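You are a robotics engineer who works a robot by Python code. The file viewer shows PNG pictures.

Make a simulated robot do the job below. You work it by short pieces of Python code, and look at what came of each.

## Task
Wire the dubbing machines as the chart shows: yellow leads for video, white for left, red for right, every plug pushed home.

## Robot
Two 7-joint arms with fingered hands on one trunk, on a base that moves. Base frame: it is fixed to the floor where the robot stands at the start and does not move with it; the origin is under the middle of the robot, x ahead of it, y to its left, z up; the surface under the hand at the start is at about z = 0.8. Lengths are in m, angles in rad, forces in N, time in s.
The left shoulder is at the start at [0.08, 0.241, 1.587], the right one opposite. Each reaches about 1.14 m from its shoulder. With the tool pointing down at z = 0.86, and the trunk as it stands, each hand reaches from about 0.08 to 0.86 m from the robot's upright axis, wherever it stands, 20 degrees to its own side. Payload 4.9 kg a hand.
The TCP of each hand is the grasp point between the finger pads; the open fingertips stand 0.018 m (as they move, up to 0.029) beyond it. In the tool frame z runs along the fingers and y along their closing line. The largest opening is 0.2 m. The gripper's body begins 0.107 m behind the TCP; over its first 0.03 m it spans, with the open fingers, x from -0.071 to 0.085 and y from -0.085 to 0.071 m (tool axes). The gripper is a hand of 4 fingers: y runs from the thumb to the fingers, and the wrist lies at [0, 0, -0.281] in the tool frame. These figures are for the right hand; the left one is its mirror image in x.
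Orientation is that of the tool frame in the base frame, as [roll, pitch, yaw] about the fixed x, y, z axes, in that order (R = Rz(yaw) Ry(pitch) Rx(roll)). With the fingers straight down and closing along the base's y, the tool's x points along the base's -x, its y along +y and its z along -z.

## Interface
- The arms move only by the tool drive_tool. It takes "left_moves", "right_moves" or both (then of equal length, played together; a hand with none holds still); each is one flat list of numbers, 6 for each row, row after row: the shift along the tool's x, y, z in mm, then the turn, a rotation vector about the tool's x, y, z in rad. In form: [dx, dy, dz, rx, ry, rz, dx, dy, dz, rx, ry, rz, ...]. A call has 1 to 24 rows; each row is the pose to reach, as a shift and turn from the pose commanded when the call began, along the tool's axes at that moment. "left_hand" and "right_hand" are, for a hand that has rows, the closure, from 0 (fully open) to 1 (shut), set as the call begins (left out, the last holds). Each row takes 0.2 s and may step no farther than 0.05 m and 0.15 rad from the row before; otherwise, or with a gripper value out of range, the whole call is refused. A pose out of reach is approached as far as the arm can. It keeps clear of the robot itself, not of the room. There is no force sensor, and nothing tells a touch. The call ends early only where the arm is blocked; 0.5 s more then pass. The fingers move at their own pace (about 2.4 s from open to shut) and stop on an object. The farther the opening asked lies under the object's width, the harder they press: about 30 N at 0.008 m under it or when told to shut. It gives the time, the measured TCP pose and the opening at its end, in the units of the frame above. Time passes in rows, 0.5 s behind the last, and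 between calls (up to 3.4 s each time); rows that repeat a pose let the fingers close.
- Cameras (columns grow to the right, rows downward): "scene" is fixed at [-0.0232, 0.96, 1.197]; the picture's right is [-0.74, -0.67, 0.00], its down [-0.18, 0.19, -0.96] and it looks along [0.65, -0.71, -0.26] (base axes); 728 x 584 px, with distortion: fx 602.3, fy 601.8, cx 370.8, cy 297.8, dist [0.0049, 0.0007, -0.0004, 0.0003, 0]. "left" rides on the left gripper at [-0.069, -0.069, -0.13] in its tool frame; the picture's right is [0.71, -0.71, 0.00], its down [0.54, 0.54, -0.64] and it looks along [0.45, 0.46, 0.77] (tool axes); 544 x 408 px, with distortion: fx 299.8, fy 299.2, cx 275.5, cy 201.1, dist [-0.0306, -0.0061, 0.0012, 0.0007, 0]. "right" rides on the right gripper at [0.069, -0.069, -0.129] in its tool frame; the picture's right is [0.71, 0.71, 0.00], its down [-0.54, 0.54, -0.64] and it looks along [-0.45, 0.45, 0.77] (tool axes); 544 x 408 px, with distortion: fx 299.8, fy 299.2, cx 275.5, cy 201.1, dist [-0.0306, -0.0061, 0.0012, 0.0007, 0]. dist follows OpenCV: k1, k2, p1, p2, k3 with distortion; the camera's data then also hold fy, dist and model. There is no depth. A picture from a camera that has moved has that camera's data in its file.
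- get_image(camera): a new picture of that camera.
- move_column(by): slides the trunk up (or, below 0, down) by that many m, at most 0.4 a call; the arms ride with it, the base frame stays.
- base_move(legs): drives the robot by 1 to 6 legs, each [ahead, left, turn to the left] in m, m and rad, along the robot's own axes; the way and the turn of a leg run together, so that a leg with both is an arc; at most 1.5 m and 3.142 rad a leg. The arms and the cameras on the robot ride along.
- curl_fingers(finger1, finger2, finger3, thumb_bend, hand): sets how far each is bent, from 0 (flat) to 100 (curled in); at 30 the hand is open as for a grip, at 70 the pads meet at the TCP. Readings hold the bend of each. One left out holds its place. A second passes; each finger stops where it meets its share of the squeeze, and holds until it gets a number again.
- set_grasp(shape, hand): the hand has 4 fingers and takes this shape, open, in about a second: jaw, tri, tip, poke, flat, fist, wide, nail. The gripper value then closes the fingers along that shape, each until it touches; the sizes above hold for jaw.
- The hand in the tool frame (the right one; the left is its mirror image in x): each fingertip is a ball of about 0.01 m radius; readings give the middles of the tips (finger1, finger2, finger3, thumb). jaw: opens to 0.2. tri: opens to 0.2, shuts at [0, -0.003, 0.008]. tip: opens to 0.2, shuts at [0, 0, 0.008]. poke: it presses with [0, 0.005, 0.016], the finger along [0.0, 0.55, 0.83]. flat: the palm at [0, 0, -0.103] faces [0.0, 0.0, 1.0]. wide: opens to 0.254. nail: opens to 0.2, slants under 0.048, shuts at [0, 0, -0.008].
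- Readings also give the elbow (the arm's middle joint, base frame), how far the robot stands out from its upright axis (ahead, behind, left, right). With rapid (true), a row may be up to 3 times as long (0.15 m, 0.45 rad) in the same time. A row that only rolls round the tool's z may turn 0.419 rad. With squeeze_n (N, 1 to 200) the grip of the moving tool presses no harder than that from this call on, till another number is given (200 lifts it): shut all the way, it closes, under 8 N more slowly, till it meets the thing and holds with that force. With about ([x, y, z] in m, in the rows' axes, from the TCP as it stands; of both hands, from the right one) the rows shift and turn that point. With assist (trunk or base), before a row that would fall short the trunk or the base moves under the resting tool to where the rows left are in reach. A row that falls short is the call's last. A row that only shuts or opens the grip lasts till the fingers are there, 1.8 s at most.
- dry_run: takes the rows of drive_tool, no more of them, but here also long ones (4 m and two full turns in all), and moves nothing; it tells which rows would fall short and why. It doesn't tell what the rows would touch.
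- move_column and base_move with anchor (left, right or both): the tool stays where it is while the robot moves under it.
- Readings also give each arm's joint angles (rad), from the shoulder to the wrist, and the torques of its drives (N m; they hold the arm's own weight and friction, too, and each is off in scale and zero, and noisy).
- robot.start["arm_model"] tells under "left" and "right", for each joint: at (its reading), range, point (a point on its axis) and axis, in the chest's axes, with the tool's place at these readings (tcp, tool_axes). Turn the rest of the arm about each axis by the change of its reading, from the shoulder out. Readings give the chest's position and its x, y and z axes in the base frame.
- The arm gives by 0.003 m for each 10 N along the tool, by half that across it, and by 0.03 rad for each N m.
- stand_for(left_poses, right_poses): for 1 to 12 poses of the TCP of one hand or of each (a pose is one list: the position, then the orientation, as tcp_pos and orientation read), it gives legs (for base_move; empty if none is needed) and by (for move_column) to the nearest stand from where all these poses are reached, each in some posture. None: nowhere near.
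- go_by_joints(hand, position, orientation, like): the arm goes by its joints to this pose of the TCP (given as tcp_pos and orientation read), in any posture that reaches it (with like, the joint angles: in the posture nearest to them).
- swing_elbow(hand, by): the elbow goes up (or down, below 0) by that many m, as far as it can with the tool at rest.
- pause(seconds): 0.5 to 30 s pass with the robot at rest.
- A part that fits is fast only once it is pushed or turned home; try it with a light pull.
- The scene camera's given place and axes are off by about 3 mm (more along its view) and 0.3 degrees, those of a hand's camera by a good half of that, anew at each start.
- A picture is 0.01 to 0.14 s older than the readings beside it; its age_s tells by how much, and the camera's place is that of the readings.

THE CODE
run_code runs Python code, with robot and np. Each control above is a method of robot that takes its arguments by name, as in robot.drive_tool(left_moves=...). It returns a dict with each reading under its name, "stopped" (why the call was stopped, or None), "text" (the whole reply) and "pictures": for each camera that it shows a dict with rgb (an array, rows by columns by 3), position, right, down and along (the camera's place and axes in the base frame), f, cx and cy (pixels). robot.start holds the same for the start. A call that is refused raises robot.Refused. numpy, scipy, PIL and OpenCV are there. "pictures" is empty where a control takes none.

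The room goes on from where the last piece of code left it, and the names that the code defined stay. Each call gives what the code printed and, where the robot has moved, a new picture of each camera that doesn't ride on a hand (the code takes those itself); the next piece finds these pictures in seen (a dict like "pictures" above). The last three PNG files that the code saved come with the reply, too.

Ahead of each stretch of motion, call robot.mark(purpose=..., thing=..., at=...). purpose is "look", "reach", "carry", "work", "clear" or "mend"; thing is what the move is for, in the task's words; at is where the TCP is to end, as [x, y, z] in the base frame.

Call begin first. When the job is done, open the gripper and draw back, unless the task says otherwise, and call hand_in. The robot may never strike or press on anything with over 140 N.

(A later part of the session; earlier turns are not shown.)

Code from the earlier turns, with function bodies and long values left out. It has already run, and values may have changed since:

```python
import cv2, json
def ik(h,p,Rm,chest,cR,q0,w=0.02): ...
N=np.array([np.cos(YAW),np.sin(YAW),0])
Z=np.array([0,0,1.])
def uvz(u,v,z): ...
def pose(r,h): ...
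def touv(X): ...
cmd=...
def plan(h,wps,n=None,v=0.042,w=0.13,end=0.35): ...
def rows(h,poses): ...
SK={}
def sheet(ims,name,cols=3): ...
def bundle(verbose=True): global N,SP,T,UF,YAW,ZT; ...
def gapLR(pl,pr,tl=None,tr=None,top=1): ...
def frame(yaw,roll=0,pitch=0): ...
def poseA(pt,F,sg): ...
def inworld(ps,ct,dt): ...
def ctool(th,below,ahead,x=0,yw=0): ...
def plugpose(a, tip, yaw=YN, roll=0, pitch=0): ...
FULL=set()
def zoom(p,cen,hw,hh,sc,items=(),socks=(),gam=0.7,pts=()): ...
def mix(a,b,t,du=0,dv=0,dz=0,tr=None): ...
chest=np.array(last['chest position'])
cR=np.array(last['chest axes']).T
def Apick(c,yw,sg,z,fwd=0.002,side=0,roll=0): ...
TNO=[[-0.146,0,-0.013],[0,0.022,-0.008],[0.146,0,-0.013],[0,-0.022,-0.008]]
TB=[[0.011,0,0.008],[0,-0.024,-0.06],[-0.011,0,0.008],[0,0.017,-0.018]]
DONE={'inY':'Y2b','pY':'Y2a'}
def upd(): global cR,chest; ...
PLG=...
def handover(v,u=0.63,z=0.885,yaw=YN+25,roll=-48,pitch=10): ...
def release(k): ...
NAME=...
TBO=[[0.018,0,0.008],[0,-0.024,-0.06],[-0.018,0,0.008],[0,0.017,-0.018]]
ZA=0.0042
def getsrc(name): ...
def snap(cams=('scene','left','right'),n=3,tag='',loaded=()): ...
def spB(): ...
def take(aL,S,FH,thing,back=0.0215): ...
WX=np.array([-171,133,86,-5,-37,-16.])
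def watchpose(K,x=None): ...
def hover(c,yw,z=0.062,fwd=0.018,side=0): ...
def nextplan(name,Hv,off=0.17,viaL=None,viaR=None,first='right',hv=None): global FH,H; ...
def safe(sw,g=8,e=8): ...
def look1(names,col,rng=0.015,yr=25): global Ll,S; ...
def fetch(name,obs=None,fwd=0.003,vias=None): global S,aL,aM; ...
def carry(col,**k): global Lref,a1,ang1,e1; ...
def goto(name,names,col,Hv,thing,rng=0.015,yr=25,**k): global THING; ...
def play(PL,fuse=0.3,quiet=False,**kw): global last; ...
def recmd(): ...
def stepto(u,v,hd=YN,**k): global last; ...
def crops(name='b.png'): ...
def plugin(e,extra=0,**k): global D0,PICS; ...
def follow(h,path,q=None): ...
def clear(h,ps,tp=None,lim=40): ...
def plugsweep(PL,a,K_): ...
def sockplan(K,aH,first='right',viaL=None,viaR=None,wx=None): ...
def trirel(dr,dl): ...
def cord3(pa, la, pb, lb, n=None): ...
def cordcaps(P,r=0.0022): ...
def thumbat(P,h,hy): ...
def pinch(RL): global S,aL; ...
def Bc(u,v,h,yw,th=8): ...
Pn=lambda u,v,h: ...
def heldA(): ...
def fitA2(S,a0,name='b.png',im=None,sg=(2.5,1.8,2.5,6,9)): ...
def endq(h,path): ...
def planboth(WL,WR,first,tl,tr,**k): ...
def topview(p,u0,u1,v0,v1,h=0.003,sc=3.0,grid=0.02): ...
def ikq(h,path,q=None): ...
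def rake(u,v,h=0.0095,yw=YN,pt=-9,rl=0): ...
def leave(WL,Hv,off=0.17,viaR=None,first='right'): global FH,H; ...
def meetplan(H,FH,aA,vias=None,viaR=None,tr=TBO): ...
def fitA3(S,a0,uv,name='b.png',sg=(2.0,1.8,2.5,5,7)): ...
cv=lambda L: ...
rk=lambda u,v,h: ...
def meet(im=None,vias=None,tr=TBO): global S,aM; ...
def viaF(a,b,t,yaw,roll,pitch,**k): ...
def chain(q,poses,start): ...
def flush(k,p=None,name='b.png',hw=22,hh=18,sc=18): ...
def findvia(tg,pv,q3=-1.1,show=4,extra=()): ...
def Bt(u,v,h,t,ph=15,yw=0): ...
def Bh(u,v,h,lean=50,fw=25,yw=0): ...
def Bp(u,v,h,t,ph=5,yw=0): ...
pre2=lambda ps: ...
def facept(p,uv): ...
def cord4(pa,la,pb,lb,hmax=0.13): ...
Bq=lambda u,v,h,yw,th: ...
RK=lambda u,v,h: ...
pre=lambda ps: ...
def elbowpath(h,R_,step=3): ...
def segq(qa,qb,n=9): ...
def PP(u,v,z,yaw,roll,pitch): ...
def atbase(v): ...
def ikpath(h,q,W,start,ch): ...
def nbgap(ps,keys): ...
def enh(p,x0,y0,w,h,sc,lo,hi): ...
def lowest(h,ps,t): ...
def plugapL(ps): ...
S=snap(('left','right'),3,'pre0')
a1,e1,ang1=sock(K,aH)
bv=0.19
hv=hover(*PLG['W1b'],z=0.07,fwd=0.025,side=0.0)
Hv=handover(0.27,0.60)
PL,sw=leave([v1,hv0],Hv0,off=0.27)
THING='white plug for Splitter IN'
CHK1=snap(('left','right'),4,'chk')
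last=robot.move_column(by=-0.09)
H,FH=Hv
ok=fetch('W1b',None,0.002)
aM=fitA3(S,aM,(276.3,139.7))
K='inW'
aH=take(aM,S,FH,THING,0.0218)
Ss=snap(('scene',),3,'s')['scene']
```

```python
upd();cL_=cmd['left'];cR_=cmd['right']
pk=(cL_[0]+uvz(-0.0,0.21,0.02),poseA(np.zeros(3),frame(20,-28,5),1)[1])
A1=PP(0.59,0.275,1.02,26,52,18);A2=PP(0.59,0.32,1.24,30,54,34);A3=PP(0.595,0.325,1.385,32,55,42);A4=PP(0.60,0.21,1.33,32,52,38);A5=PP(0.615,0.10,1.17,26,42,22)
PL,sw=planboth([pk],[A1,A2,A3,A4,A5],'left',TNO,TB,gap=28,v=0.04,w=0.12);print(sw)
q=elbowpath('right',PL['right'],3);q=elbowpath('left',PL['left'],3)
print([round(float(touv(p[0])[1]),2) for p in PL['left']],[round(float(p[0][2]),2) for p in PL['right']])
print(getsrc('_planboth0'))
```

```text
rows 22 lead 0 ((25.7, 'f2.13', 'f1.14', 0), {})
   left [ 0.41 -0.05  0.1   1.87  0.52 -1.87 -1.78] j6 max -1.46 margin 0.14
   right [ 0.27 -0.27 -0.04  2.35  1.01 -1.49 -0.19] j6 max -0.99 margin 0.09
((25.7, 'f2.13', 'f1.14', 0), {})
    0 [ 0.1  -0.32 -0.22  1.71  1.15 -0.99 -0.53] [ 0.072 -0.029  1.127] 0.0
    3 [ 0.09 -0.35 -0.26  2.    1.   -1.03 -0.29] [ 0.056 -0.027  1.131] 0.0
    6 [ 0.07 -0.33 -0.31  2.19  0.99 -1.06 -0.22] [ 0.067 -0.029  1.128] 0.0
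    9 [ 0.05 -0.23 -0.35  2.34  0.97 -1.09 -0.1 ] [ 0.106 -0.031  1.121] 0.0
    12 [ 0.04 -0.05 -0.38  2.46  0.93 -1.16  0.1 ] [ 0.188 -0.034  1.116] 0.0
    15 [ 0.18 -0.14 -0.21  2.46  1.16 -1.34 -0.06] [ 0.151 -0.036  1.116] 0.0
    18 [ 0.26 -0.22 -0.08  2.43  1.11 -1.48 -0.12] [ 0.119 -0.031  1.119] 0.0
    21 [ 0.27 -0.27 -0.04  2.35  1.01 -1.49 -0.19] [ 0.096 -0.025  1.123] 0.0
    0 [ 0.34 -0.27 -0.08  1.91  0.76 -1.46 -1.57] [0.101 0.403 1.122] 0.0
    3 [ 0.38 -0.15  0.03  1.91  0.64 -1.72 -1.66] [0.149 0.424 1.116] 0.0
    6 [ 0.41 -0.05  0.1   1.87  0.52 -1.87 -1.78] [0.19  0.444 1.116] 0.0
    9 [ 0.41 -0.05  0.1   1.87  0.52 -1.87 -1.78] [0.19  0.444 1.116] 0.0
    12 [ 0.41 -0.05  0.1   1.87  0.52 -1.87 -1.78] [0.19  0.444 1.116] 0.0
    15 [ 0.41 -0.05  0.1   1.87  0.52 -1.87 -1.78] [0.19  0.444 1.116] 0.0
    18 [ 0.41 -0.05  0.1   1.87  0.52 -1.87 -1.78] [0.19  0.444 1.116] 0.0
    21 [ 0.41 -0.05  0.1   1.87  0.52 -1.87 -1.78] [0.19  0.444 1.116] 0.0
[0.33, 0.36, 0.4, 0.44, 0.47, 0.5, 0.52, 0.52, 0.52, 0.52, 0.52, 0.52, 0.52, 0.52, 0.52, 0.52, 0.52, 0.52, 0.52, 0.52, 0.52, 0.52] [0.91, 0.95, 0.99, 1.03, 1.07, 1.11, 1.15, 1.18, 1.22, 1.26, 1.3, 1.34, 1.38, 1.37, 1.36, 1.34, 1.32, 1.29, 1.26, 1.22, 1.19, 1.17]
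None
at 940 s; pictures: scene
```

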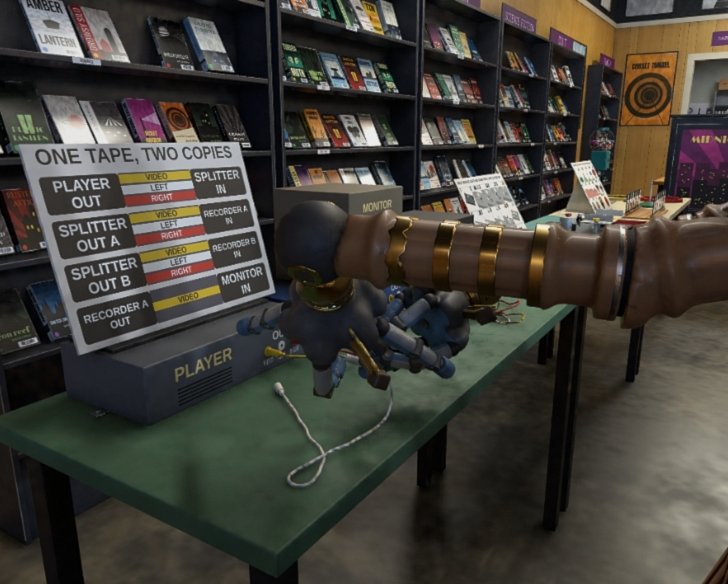

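```python
A3=PP(0.60,0.325,1.375,32,55,42)
PL,sw=planboth([pk],[A1,A2,A3],'left',TNO,TB,gap=25,v=0.036,w=0.12);assert safe(sw)
robot.mark(purpose='carry',thing='white lead, lifted so its far plug trails clear of the player',at=[float(x) for x in A3[0]])
play(PL,fuse=0,quiet=True);print(spB())
S=snap(('scene','left'),2,'lift')
sheet([cv2.resize(S['scene']['rgb'][280:500,180:480],None,fx=4,fy=4,interpolation=cv2.INTER_CUBIC)],'a.png');sheet([cv2.resize(S['left']['rgb'],None,fx=2,fy=2,interpolation=cv2.INTER_CUBIC)],'b.png')
```

```text
rows 15 lead 0 ((27.6, 'f2.14', 'f1.14', 0), {})
   left [ 0.41 -0.05  0.1   1.87  0.52 -1.87 -1.78] j6 max -1.46 margin 0.14
   right [ 0.05 -0.06 -0.37  2.43  0.97 -1.14  0.05] j6 max -0.99 margin 0.14
21.920310216782973
at 944 s; pictures: scene, a.png, b.png
```

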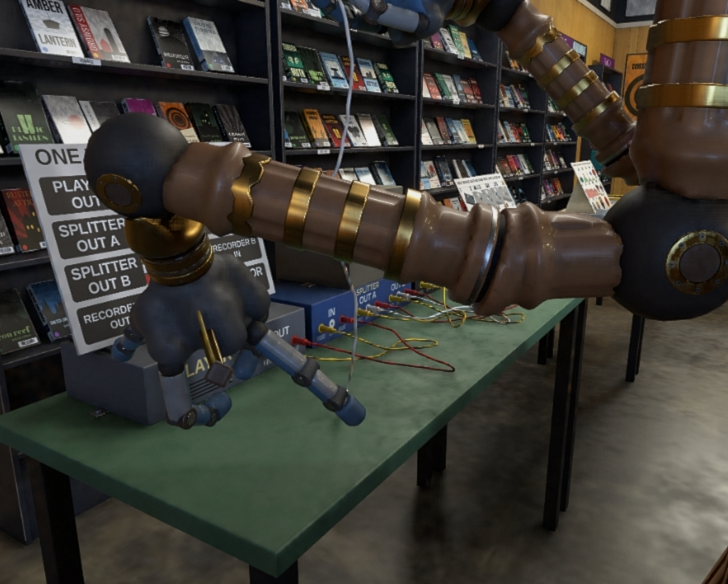

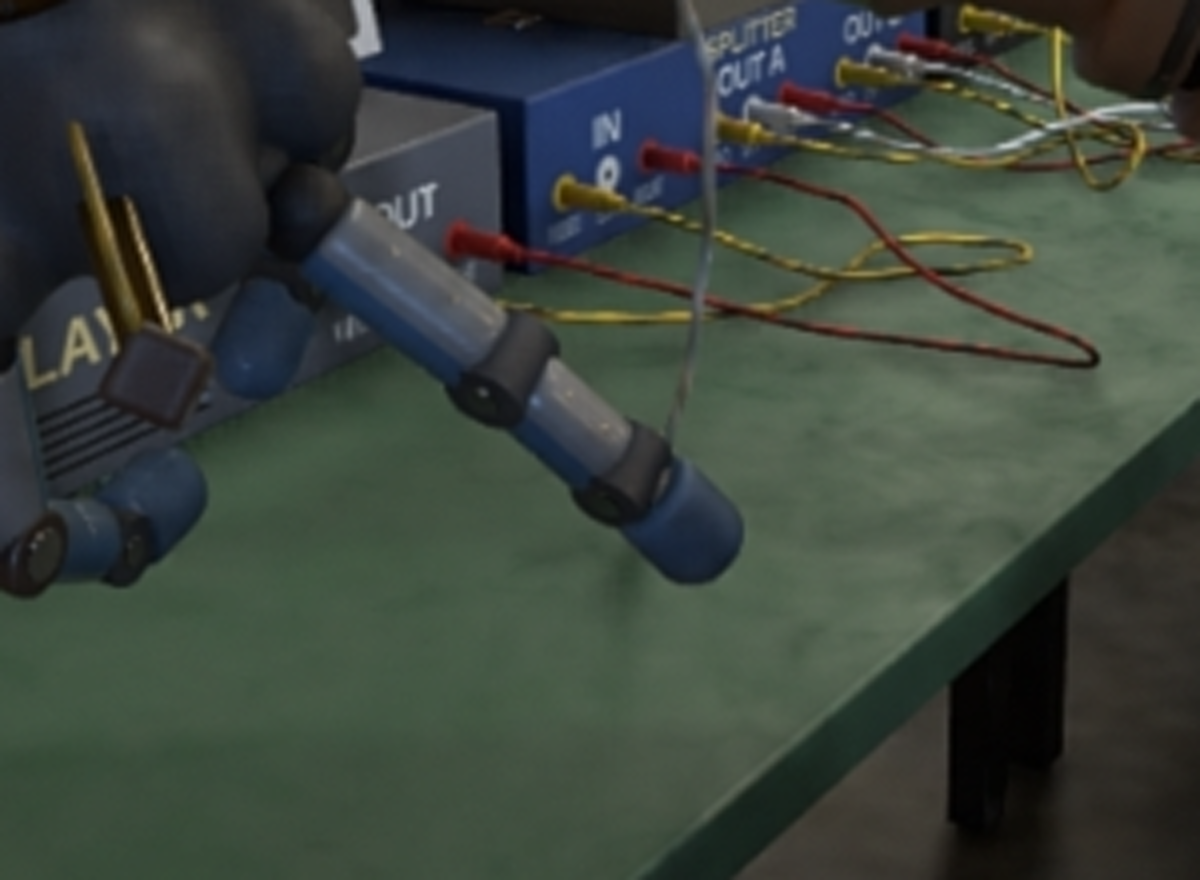

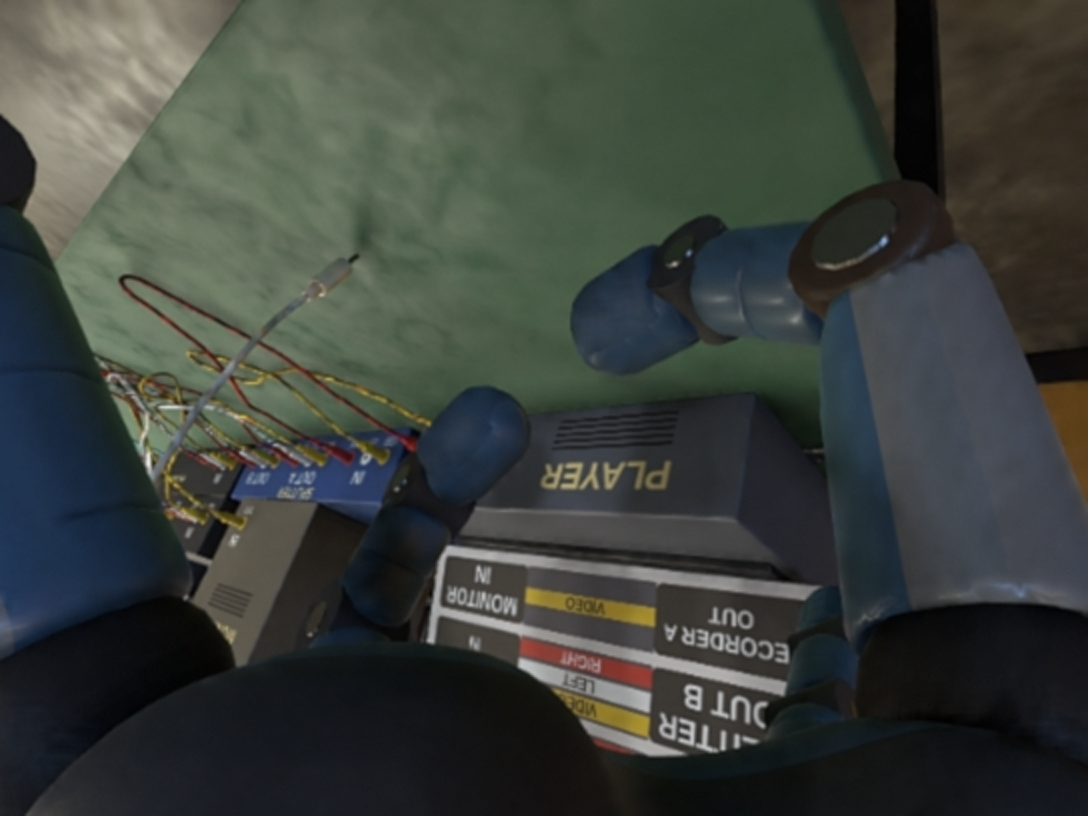

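```python
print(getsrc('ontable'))
A4=PP(0.605,0.20,1.33,32,52,38);A5=PP(0.62,0.075,1.16,26,40,22);A6=PP(0.66,0.02,1.02,16,20,8)
R_=plan('right',[A4,A5,A6],v=0.036,w=0.12,end=0.6);print(len(R_));q=elbowpath('right',R_,3)
assert 'every row' in robot.dry_run(right_moves=rows('right',R_))['text']
print(min(min(v[0] for v in clear('right',p,TB,1e9).values()) for p in R_))
robot.mark(purpose='carry',thing='white plug, to '+NAME[K],at=[float(x) for x in plugpose(aH,np.array(SK[K])-0.005*N)[0]])
play({'right':R_},fuse=0,quiet=True);print(spB())
S=snap(('scene','left','right'),2,'laid')
sheet([topview(S['left'],0.46,0.84,-0.12,0.5,sc=2.1,grid=0.04)],'a.png')
sheet([zoom(S['right'],inworld(cmd['right'],*ctool(*aH))[0],40,32,10,[inworld(pose(S['right']['read'],'right'),*ctool(*aH))])],'b.png')
```

```text
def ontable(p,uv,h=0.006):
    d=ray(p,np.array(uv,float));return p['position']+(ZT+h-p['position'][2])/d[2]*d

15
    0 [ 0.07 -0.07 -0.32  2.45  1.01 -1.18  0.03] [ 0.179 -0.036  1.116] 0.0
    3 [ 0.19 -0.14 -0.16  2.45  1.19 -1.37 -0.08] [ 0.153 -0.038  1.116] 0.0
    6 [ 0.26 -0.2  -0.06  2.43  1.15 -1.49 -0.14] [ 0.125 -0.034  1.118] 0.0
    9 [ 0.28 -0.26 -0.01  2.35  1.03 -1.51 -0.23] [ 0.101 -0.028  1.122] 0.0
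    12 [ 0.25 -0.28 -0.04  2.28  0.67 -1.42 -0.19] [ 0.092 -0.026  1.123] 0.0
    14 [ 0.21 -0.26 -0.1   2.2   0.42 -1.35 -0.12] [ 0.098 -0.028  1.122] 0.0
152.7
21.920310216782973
at 948 s; pictures: scene, a.png, b.png
```

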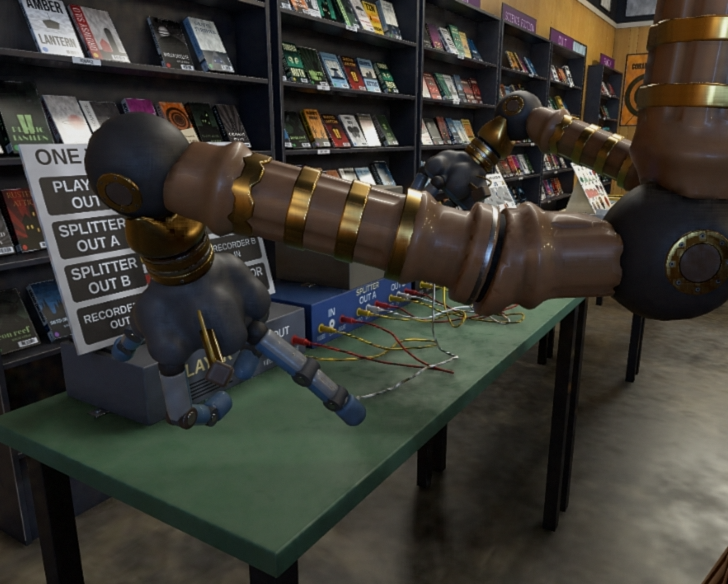

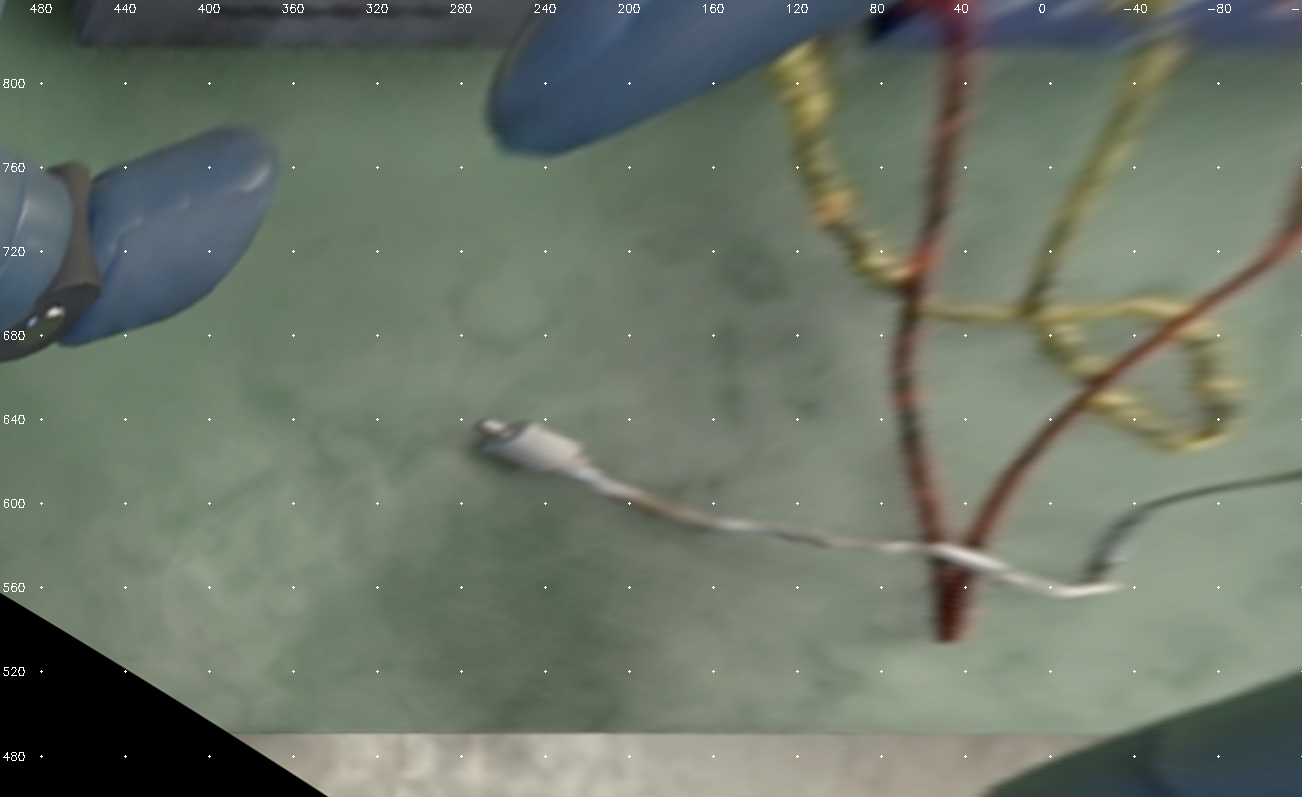

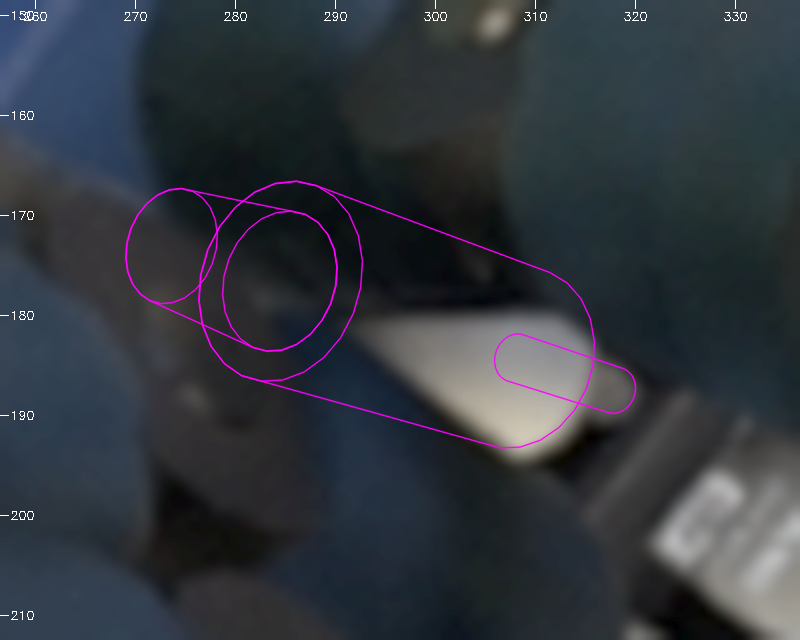

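```python
PLG['W1a']=(uvz(0.627,0.25,ZT+0.006),78);aH=aH+[-1.6,0,0,0,0]
upd();X=np.array(SK[K]);wA=watchpose(K);far=plugpose(aH,X-0.055*N+0.028*Z)
vR=[far];vL=[mix(cmd['left'],wA,0.55,tr=0.35,du=-0.012,dz=0.012)]
PL,sw=sockplan(K,aH,viaR=vR,viaL=vL);print(sw,min(plugapL(p) for p in PL['left']));q=elbowpath('left',PL['left'],2)
```

```text
rows 10 lead 0 ((8.6, 'f2.12', 'cam', 9), {('right', 'table'): (23.7, 'f1.14', 6), ('left', 'player'): (16.8, 'f3.14', 9)})
   right [ 0.13  0.01 -0.28  1.59 -0.08 -1.11  0.18] j6 max -1.11 margin 0.40
   left [-0.07  0.32 -0.22  1.31  0.75 -1.81 -1.34] j6 max -1.81 margin 0.14
plugs (3.8, 'inY', 'f1.12', 6, 10)
((8.6, 'f2.12', 'cam', 9), {('right', 'table'): (23.7, 'f1.14', 6), ('left', 'player'): (16.8, 'f3.14', 9)}) (42.9, 'pR', 'f3.14')
    0 [ 0.34 -0.06  0.11  1.89  0.52 -1.87 -1.72] [0.186 0.443 1.115] 0.0
    2 [ 0.25 -0.06  0.    1.89  0.52 -1.86 -1.58] [0.188 0.438 1.115] 0.0
    4 [ 0.16 -0.02 -0.09  1.84  0.54 -1.84 -1.44] [0.206 0.435 1.116] 0.0
    6 [ 0.06  0.11 -0.17  1.66  0.62 -1.86 -1.36] [0.265 0.433 1.125] 0.0
    8 [-0.04  0.27 -0.22  1.39  0.72 -1.83 -1.33] [0.334 0.418 1.145] 0.0
    9 [-0.07  0.32 -0.22  1.31  0.75 -1.81 -1.34] [0.353 0.412 1.153] 0.0
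at 948 s; pictures: scene
```

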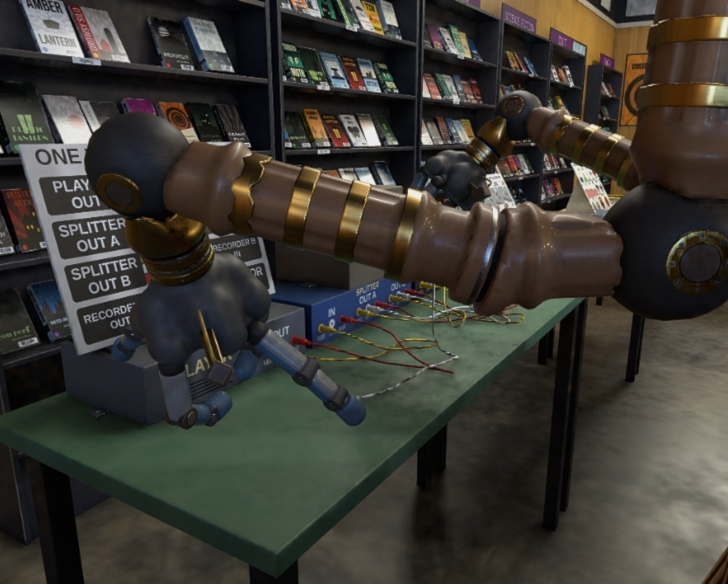

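```python
wx=WX+np.array([0,13,0,0,0,0]);wA=watchpose(K,wx)
print([gapLR(wA,plugpose(aH,X+x*N),TNO,TB)[0] for x in(-0.02,-0.005,0.01,0.025)],clear('left',wA,TNO,30),np.round(ik('left',wA[0],wA[1],chest,cR,q)[0],2))
vL=[mix(cmd['left'],wA,0.55,tr=0.35,du=-0.012,dz=0.012)]
ok=carry('white',viaR=vR,viaL=vL,wx=wx)
if ok: crops()
```

```text
[(25.4, 'f2.11', 'cam'), (19.2, 'f2.11', 'cam'), (16.9, 'f2.11', 'cam'), (19.1, 'f2.10', 'cam')] {'player': (16.8, 'f3.14')} [-0.05  0.31 -0.22  1.32  0.74 -1.83 -1.36]
rows 10 lead 0 ((19.2, 'f2.11', 'cam', 9), {('right', 'table'): (23.7, 'f1.14', 6), ('left', 'player'): (16.8, 'f3.14', 9)})
   right [ 0.13  0.01 -0.28  1.59 -0.08 -1.11  0.18] j6 max -1.11 margin 0.40
   left [-0.05  0.31 -0.21  1.32  0.74 -1.83 -1.36] j6 max -1.83 margin 0.14
plugs (3.8, 'inY', 'f1.12', 6, 10)
B spacing 21.9
left lock mm [-0.6 -0.5  0.1] mrad [-0.4  0.2 -1.3] [('inW', [-0.1, -0.1])]
no sockets
edge fit [30.8  1.4 20.7 -0.2  1.1] scores [16, 23] off [[-0.6, 0.4]] alts [37, 37, 37]
pin tip - socket [-4.5 -0.9 -2.6] (shift [-0.  -0.2  0.3] ) yaw, pitch [-0. -2.]
socket px [324.1 190.8] [368.6 281.6] tip px [318.2 187.3] [366.7 277.2]
at 951 s; pictures: scene, o.png, b.png
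```

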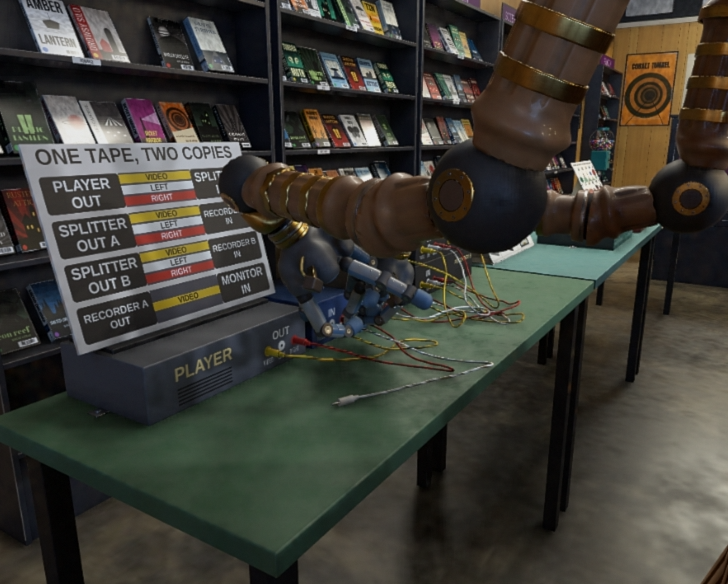

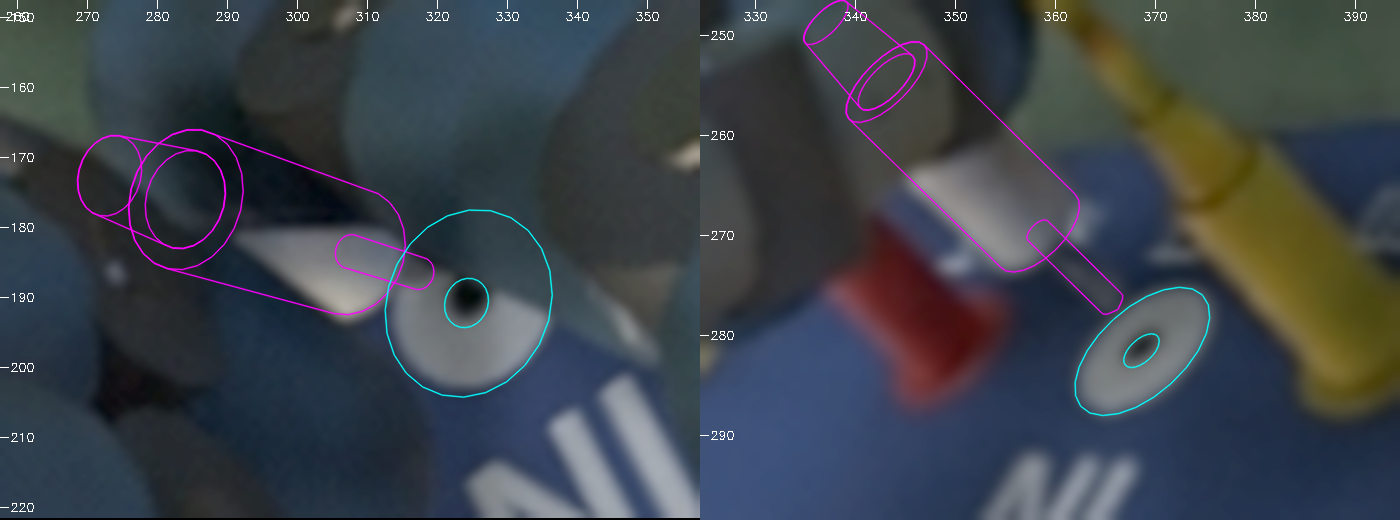

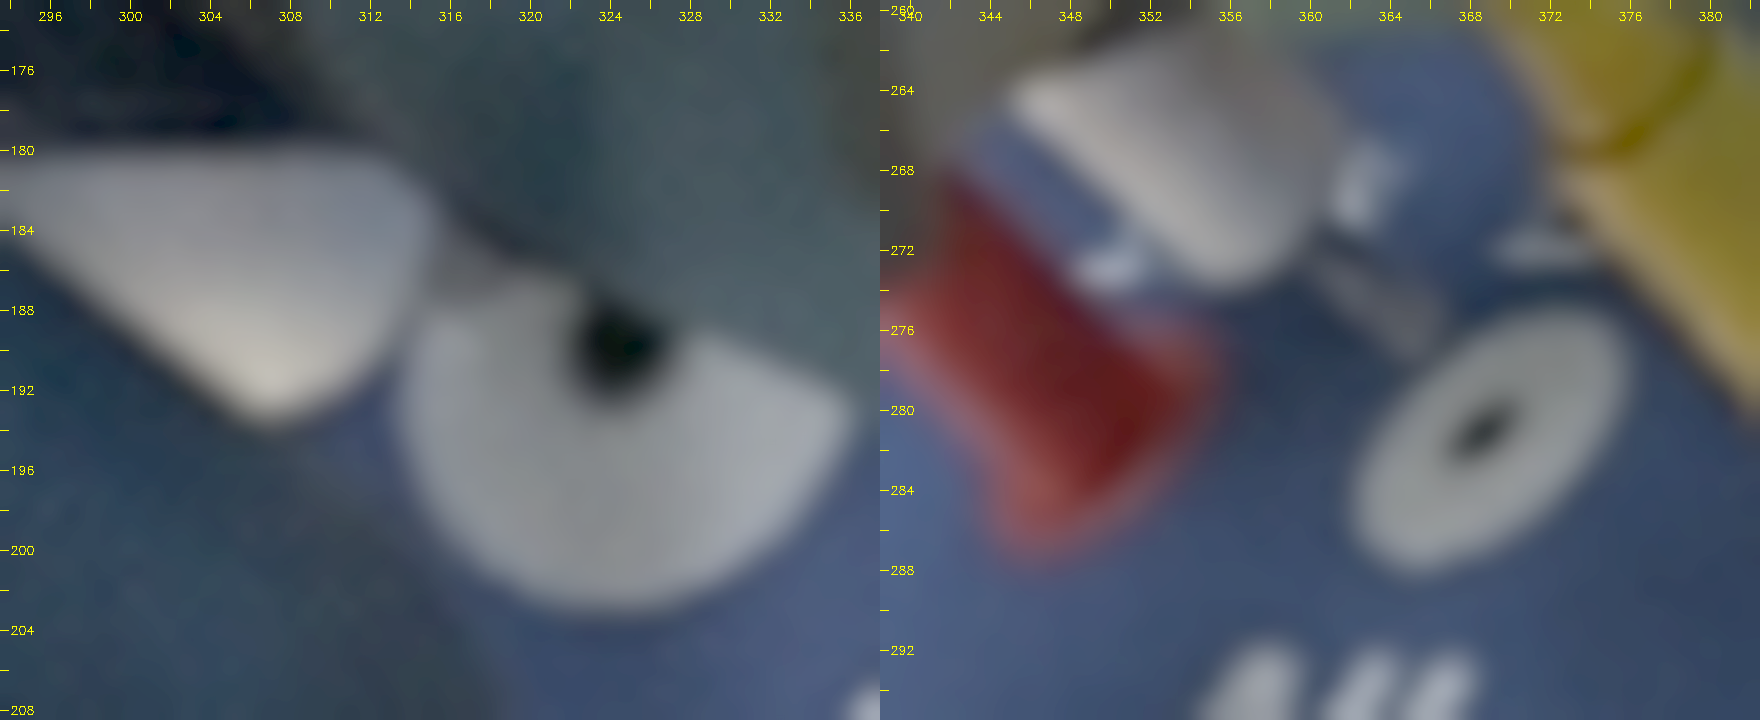

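```python
et=trirel((-6.3,-3.2),(-2.3,-4.6));e=(0.5*(np.array(et)+np.array(e1))+[-0.1,0.7,-0.5]);print(e)
ok=plugin(e);print(ok);flush(K)
```

```text
tip - socket [-4.9 -1.1 -2.5] res [-0.  -0.1 -0.   0.1]
[-4.8006 -0.3251 -3.0663]
force [ 3.2 -0.1 -0.6] tips from socket [-42.2  -1.4   2.8] bent -2.2 apart 21.0
[shift -0.1 -0.6] gap 10.2 yaw 2.9 pitch -3.9 scores [11, 11, 12, 12, 11, 9, 11, 11, 12, 15, 19, 21, 20, 18, 14, 9, 1] hole grey 33
top 28.9 give [-5.6  0.7 -4.4] force [19.8  0.2  1.1] tips from socket [-30.9   0.9   3.1] bent -5.1 apart 19.6
[no shift, cc 0.41] [-1.3723 -0.6137] tips 30.9, home at 32.0
force [-4.4 -0.3  6.5] tips from socket [-33.8   1.2   2.8] bent 5.8 apart 20.2
[no shift, cc 0.67] [-0.7023 -0.7673] HOME, see picture
True
at 955 s; pictures: scene, o.png, b.png
```

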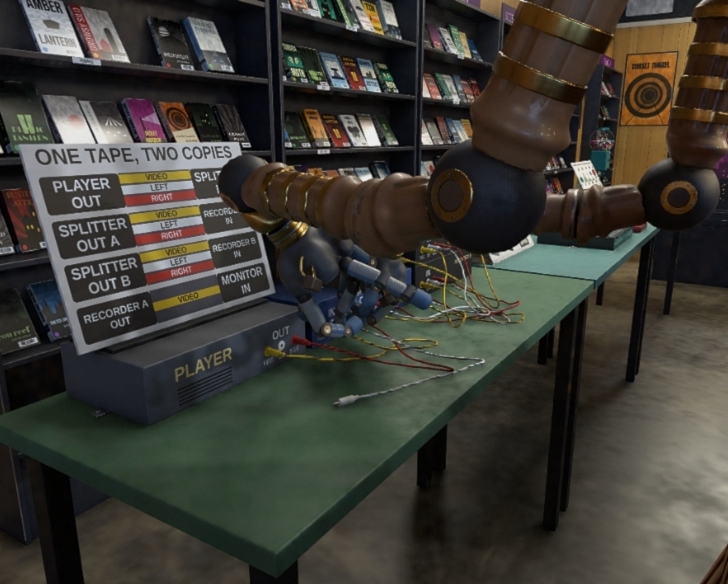

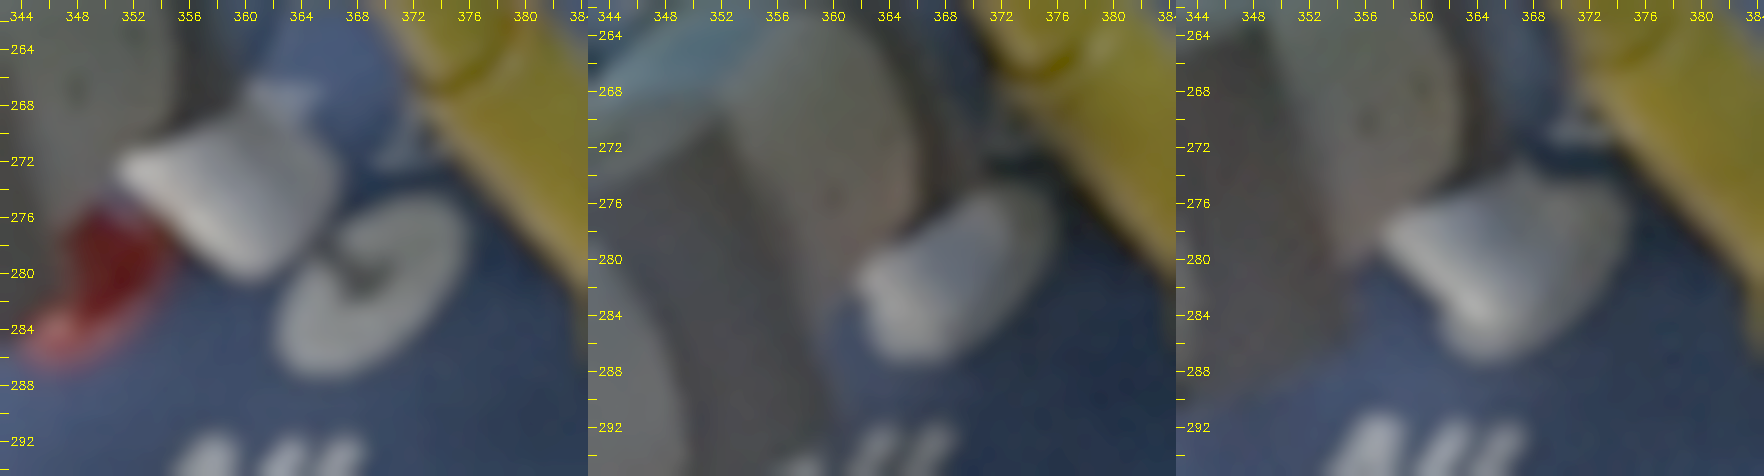

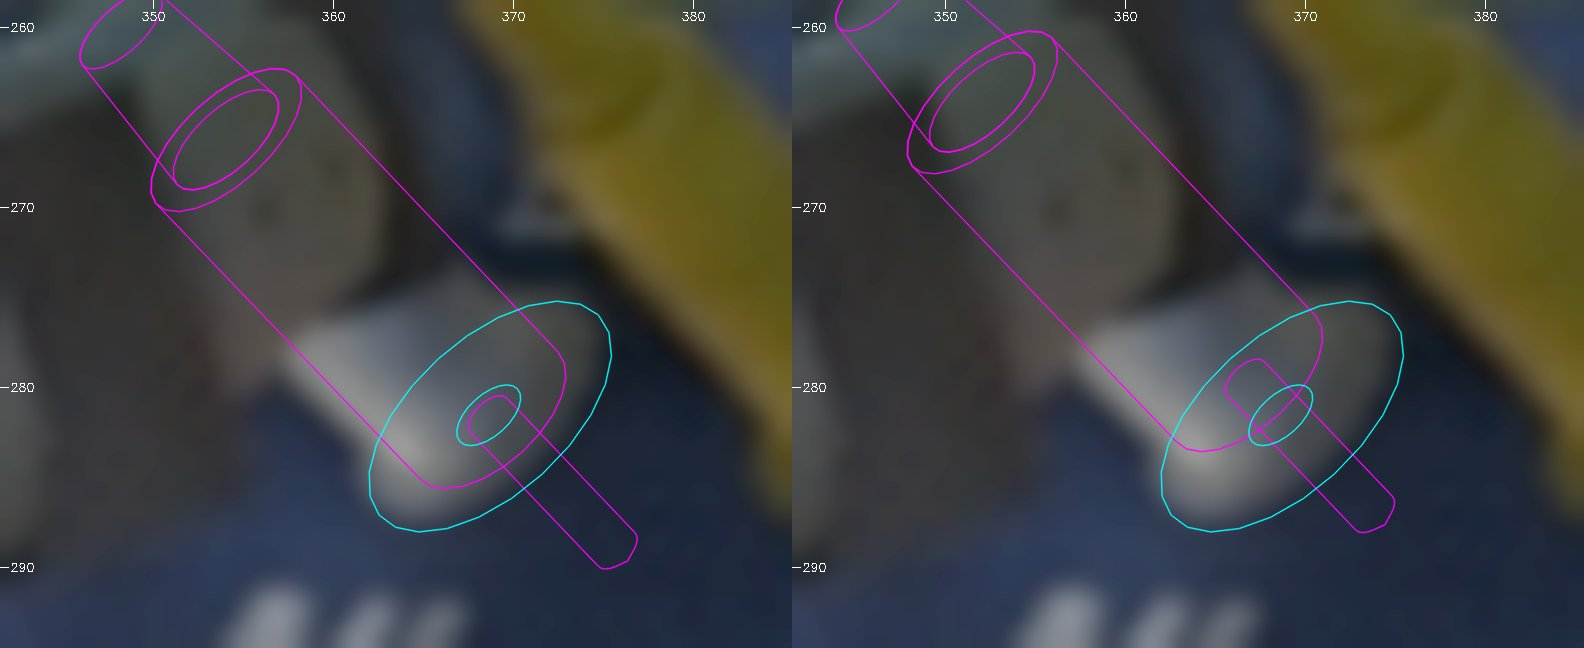

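```python
FULL.add(K);DONE[K]='W1b'
Ss=snap(('scene',),3,'s')['scene'];sheet([topview(Ss,0.46,0.84,-0.12,0.4,sc=2.4,grid=0.04)],'b.png')
PLG['W1a']=(uvz(0.627,0.257,ZT+0.006),72)
hv=hover(*PLG['W1a'],z=0.07,fwd=0.02,side=0.0);c0=cmd['left']
vL=[mix(c0,hv,0.35,tr=0.6,dz=0.025,du=-0.008)]
PL,sw=nextplan('W1a',handover(0.23,0.61,0.895),off=0.2,viaL=vL,hv=hv);print(sw,min(plugapL(p) for p in PL['left']));q=elbowpath('left',PL['left'],2)
print(gapLR(Apick(*PLG['W1a'],1,ZA,0.003),PL['right'][-1],TNO,TBO),lowest('right',PL['right'][-1],TBO))
```

```text
rows 12 lead 0 ((16.4, 'f2.10', 'cam', 0), {('left', 'player'): (16.7, 'f3.14', 0)})
   right [ 0.32 -0.34  0.13  1.91  1.2  -1.67 -0.6 ] j6 max -1.16 margin 0.34
   left [-0.11  0.07 -0.23  1.67  0.02 -1.74 -0.14] j6 max -1.74 margin 0.18
((16.4, 'f2.10', 'cam', 0), {('left', 'player'): (16.7, 'f3.14', 0)}) (42.1, 'pR', 'f3.14')
    0 [-0.05  0.27 -0.22  1.4   0.71 -1.83 -1.27] [0.338 0.415 1.145] 0.0
    2 [-0.06  0.2  -0.22  1.55  0.59 -1.8  -1.01] [0.307 0.415 1.134] 0.0
    4 [-0.08  0.15 -0.22  1.66  0.46 -1.79 -0.78] [0.283 0.415 1.128] 0.0
    6 [-0.1   0.11 -0.23  1.73  0.32 -1.8  -0.55] [0.267 0.414 1.124] 0.0
    8 [-0.11  0.08 -0.24  1.74  0.17 -1.79 -0.34] [0.255 0.414 1.122] 0.0
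    10 [-0.11  0.07 -0.23  1.69  0.05 -1.75 -0.18] [0.248 0.415 1.121] 0.0
    11 [-0.11  0.07 -0.23  1.67  0.02 -1.74 -0.14] [0.247 0.415 1.121] 0.0
[(136.0, 'f1.7', 'f3.14')] (array([ 0.534, -0.028,  0.948]), 0.935, 0.558)
at 955 s; pictures: scene, b.png
```

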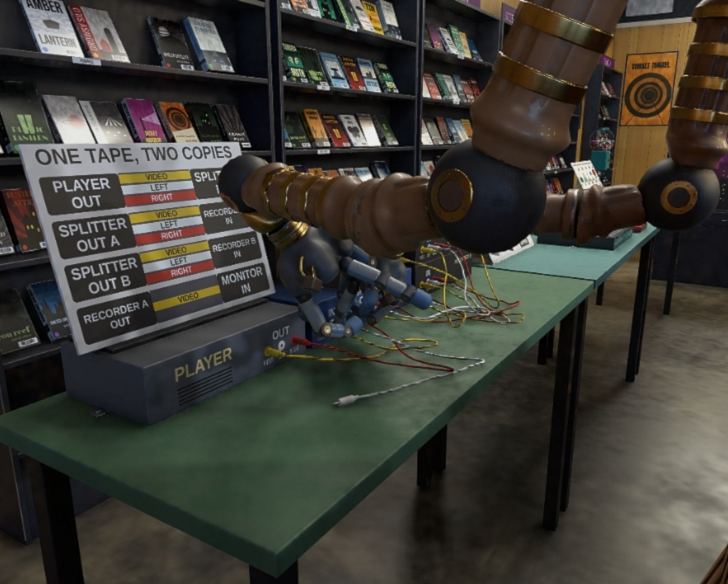

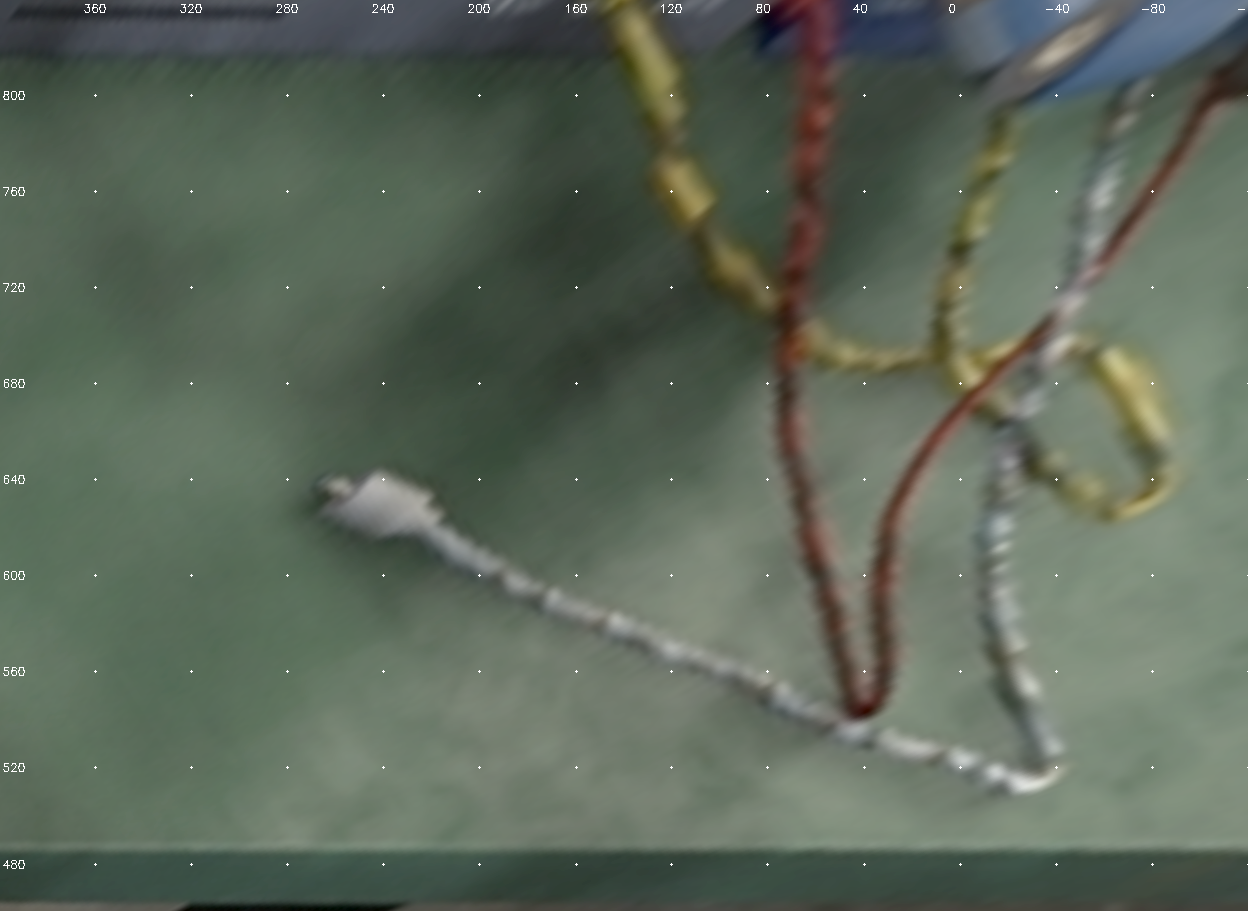

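```python
PLG['W1a']=(uvz(0.629,0.25,ZT+0.006),72);hv=hover(*PLG['W1a'],z=0.07,fwd=0.02,side=0.0);vL=[mix(c0,hv,0.35,tr=0.6,dz=0.025,du=-0.008)]
goto('W1a',['W1a'],'W',handover(0.23,0.61,0.895),'white plug for Player OUT',off=0.18,viaL=vL,hv=hv)
print(np.round(last['left_joint angles'],2))
```

```text
rows 13 lead 1 ((16.3, 'f2.10', 'cam', 0), {('left', 'player'): (16.5, 'f3.14', 0)})
   right [ 0.31 -0.35  0.1   1.89  1.19 -1.62 -0.6 ] j6 max -1.16 margin 0.39
   left [-0.12  0.08 -0.24  1.66  0.02 -1.74 -0.13] j6 max -1.74 margin 0.17
right t 956.0 [67.0, 100.0, 67.0, 84.0] [[17.7, 0.0, 7.9], [0.0, -24.3, -58.6], [-16.8, 0.8, 8.4], [0.0, 16.0, -14.1]]
left lock mm [-0.3 -0.9 -0.1] mrad [-0.1  0.2 -1.4] [('pW', [-0.1, -0.1])]
W1a coarse [0.6269 0.2514 0.8046] 77 0.86 fine [0.6257 0.2497 0.8046] 77.6 q 0.94 seen 1.00
[-0.12  0.07 -0.24  1.68  0.02 -1.74 -0.12]
at 959 s; pictures: scene, a.png
```

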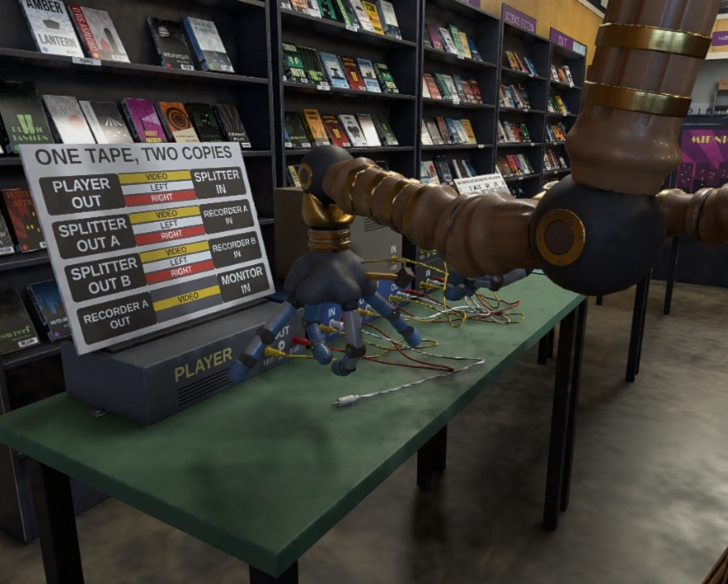

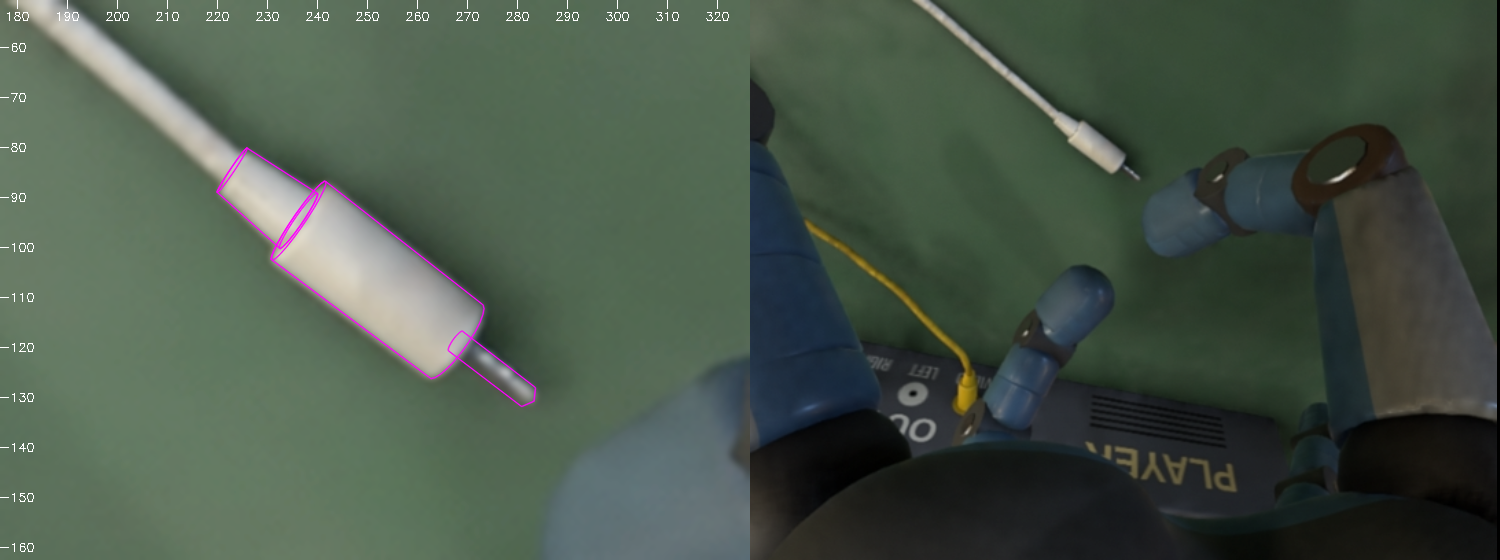

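```python
ok=fetch('W1a',None,0.003);print(ok,np.round(last['left_joint angles'],2))
```

```text
end clear {'table': (-5.6, 'f2.14')}
left t 960.7 pinch uvz [0.628  0.2508 0.7927] err mm [ 0.7 -2.   0.4] q [-0.14  0.06 -0.25  1.52  0.02 -1.58  0.01]
tip heights mm f2 10.9 th 10.7
spacing 24.3 t 962.9 [24.0, 74.0, 26.0, 63.0] [[-118.7, 0.0, 4.3], [-0.1, 12.4, -9.4], [115.8, 0.8, 6.1], [0.0, -11.9, -8.8]]
edge fit [-1.1 -1.1 -1.5 -1.5 -1.6] scores [127] off [] alts [126, 126, 125]
rows 11 lead 0 ((21.2, 'f1.7', 'f1.14', 4), {})
   left [-0.11 -0.29  0.03  1.85  0.74 -1.1  -1.35] j6 max -1.10 margin 0.38
   right [ 0.2  -0.29 -0.12  1.71  1.15 -1.27 -0.6 ] j6 max -1.27 margin 0.42
t 965.8 [26.0, 74.0, 26.0, 63.0] [[-116.2, -0.7, 6.1], [0.2, 11.2, -9.4], [115.5, -0.2, 7.3], [0.0, -11.9, -8.8]]
edge fit [-1.4 -1.  -1.4 -1.  -2. ] scores [53] off [] alts [52, 52, 51]
rear px [278.8 144.2]
True [-0.07 -0.3  -0.    1.87  0.74 -1.11 -1.36]
at 966 s; pictures: scene, a.png, b.png
```

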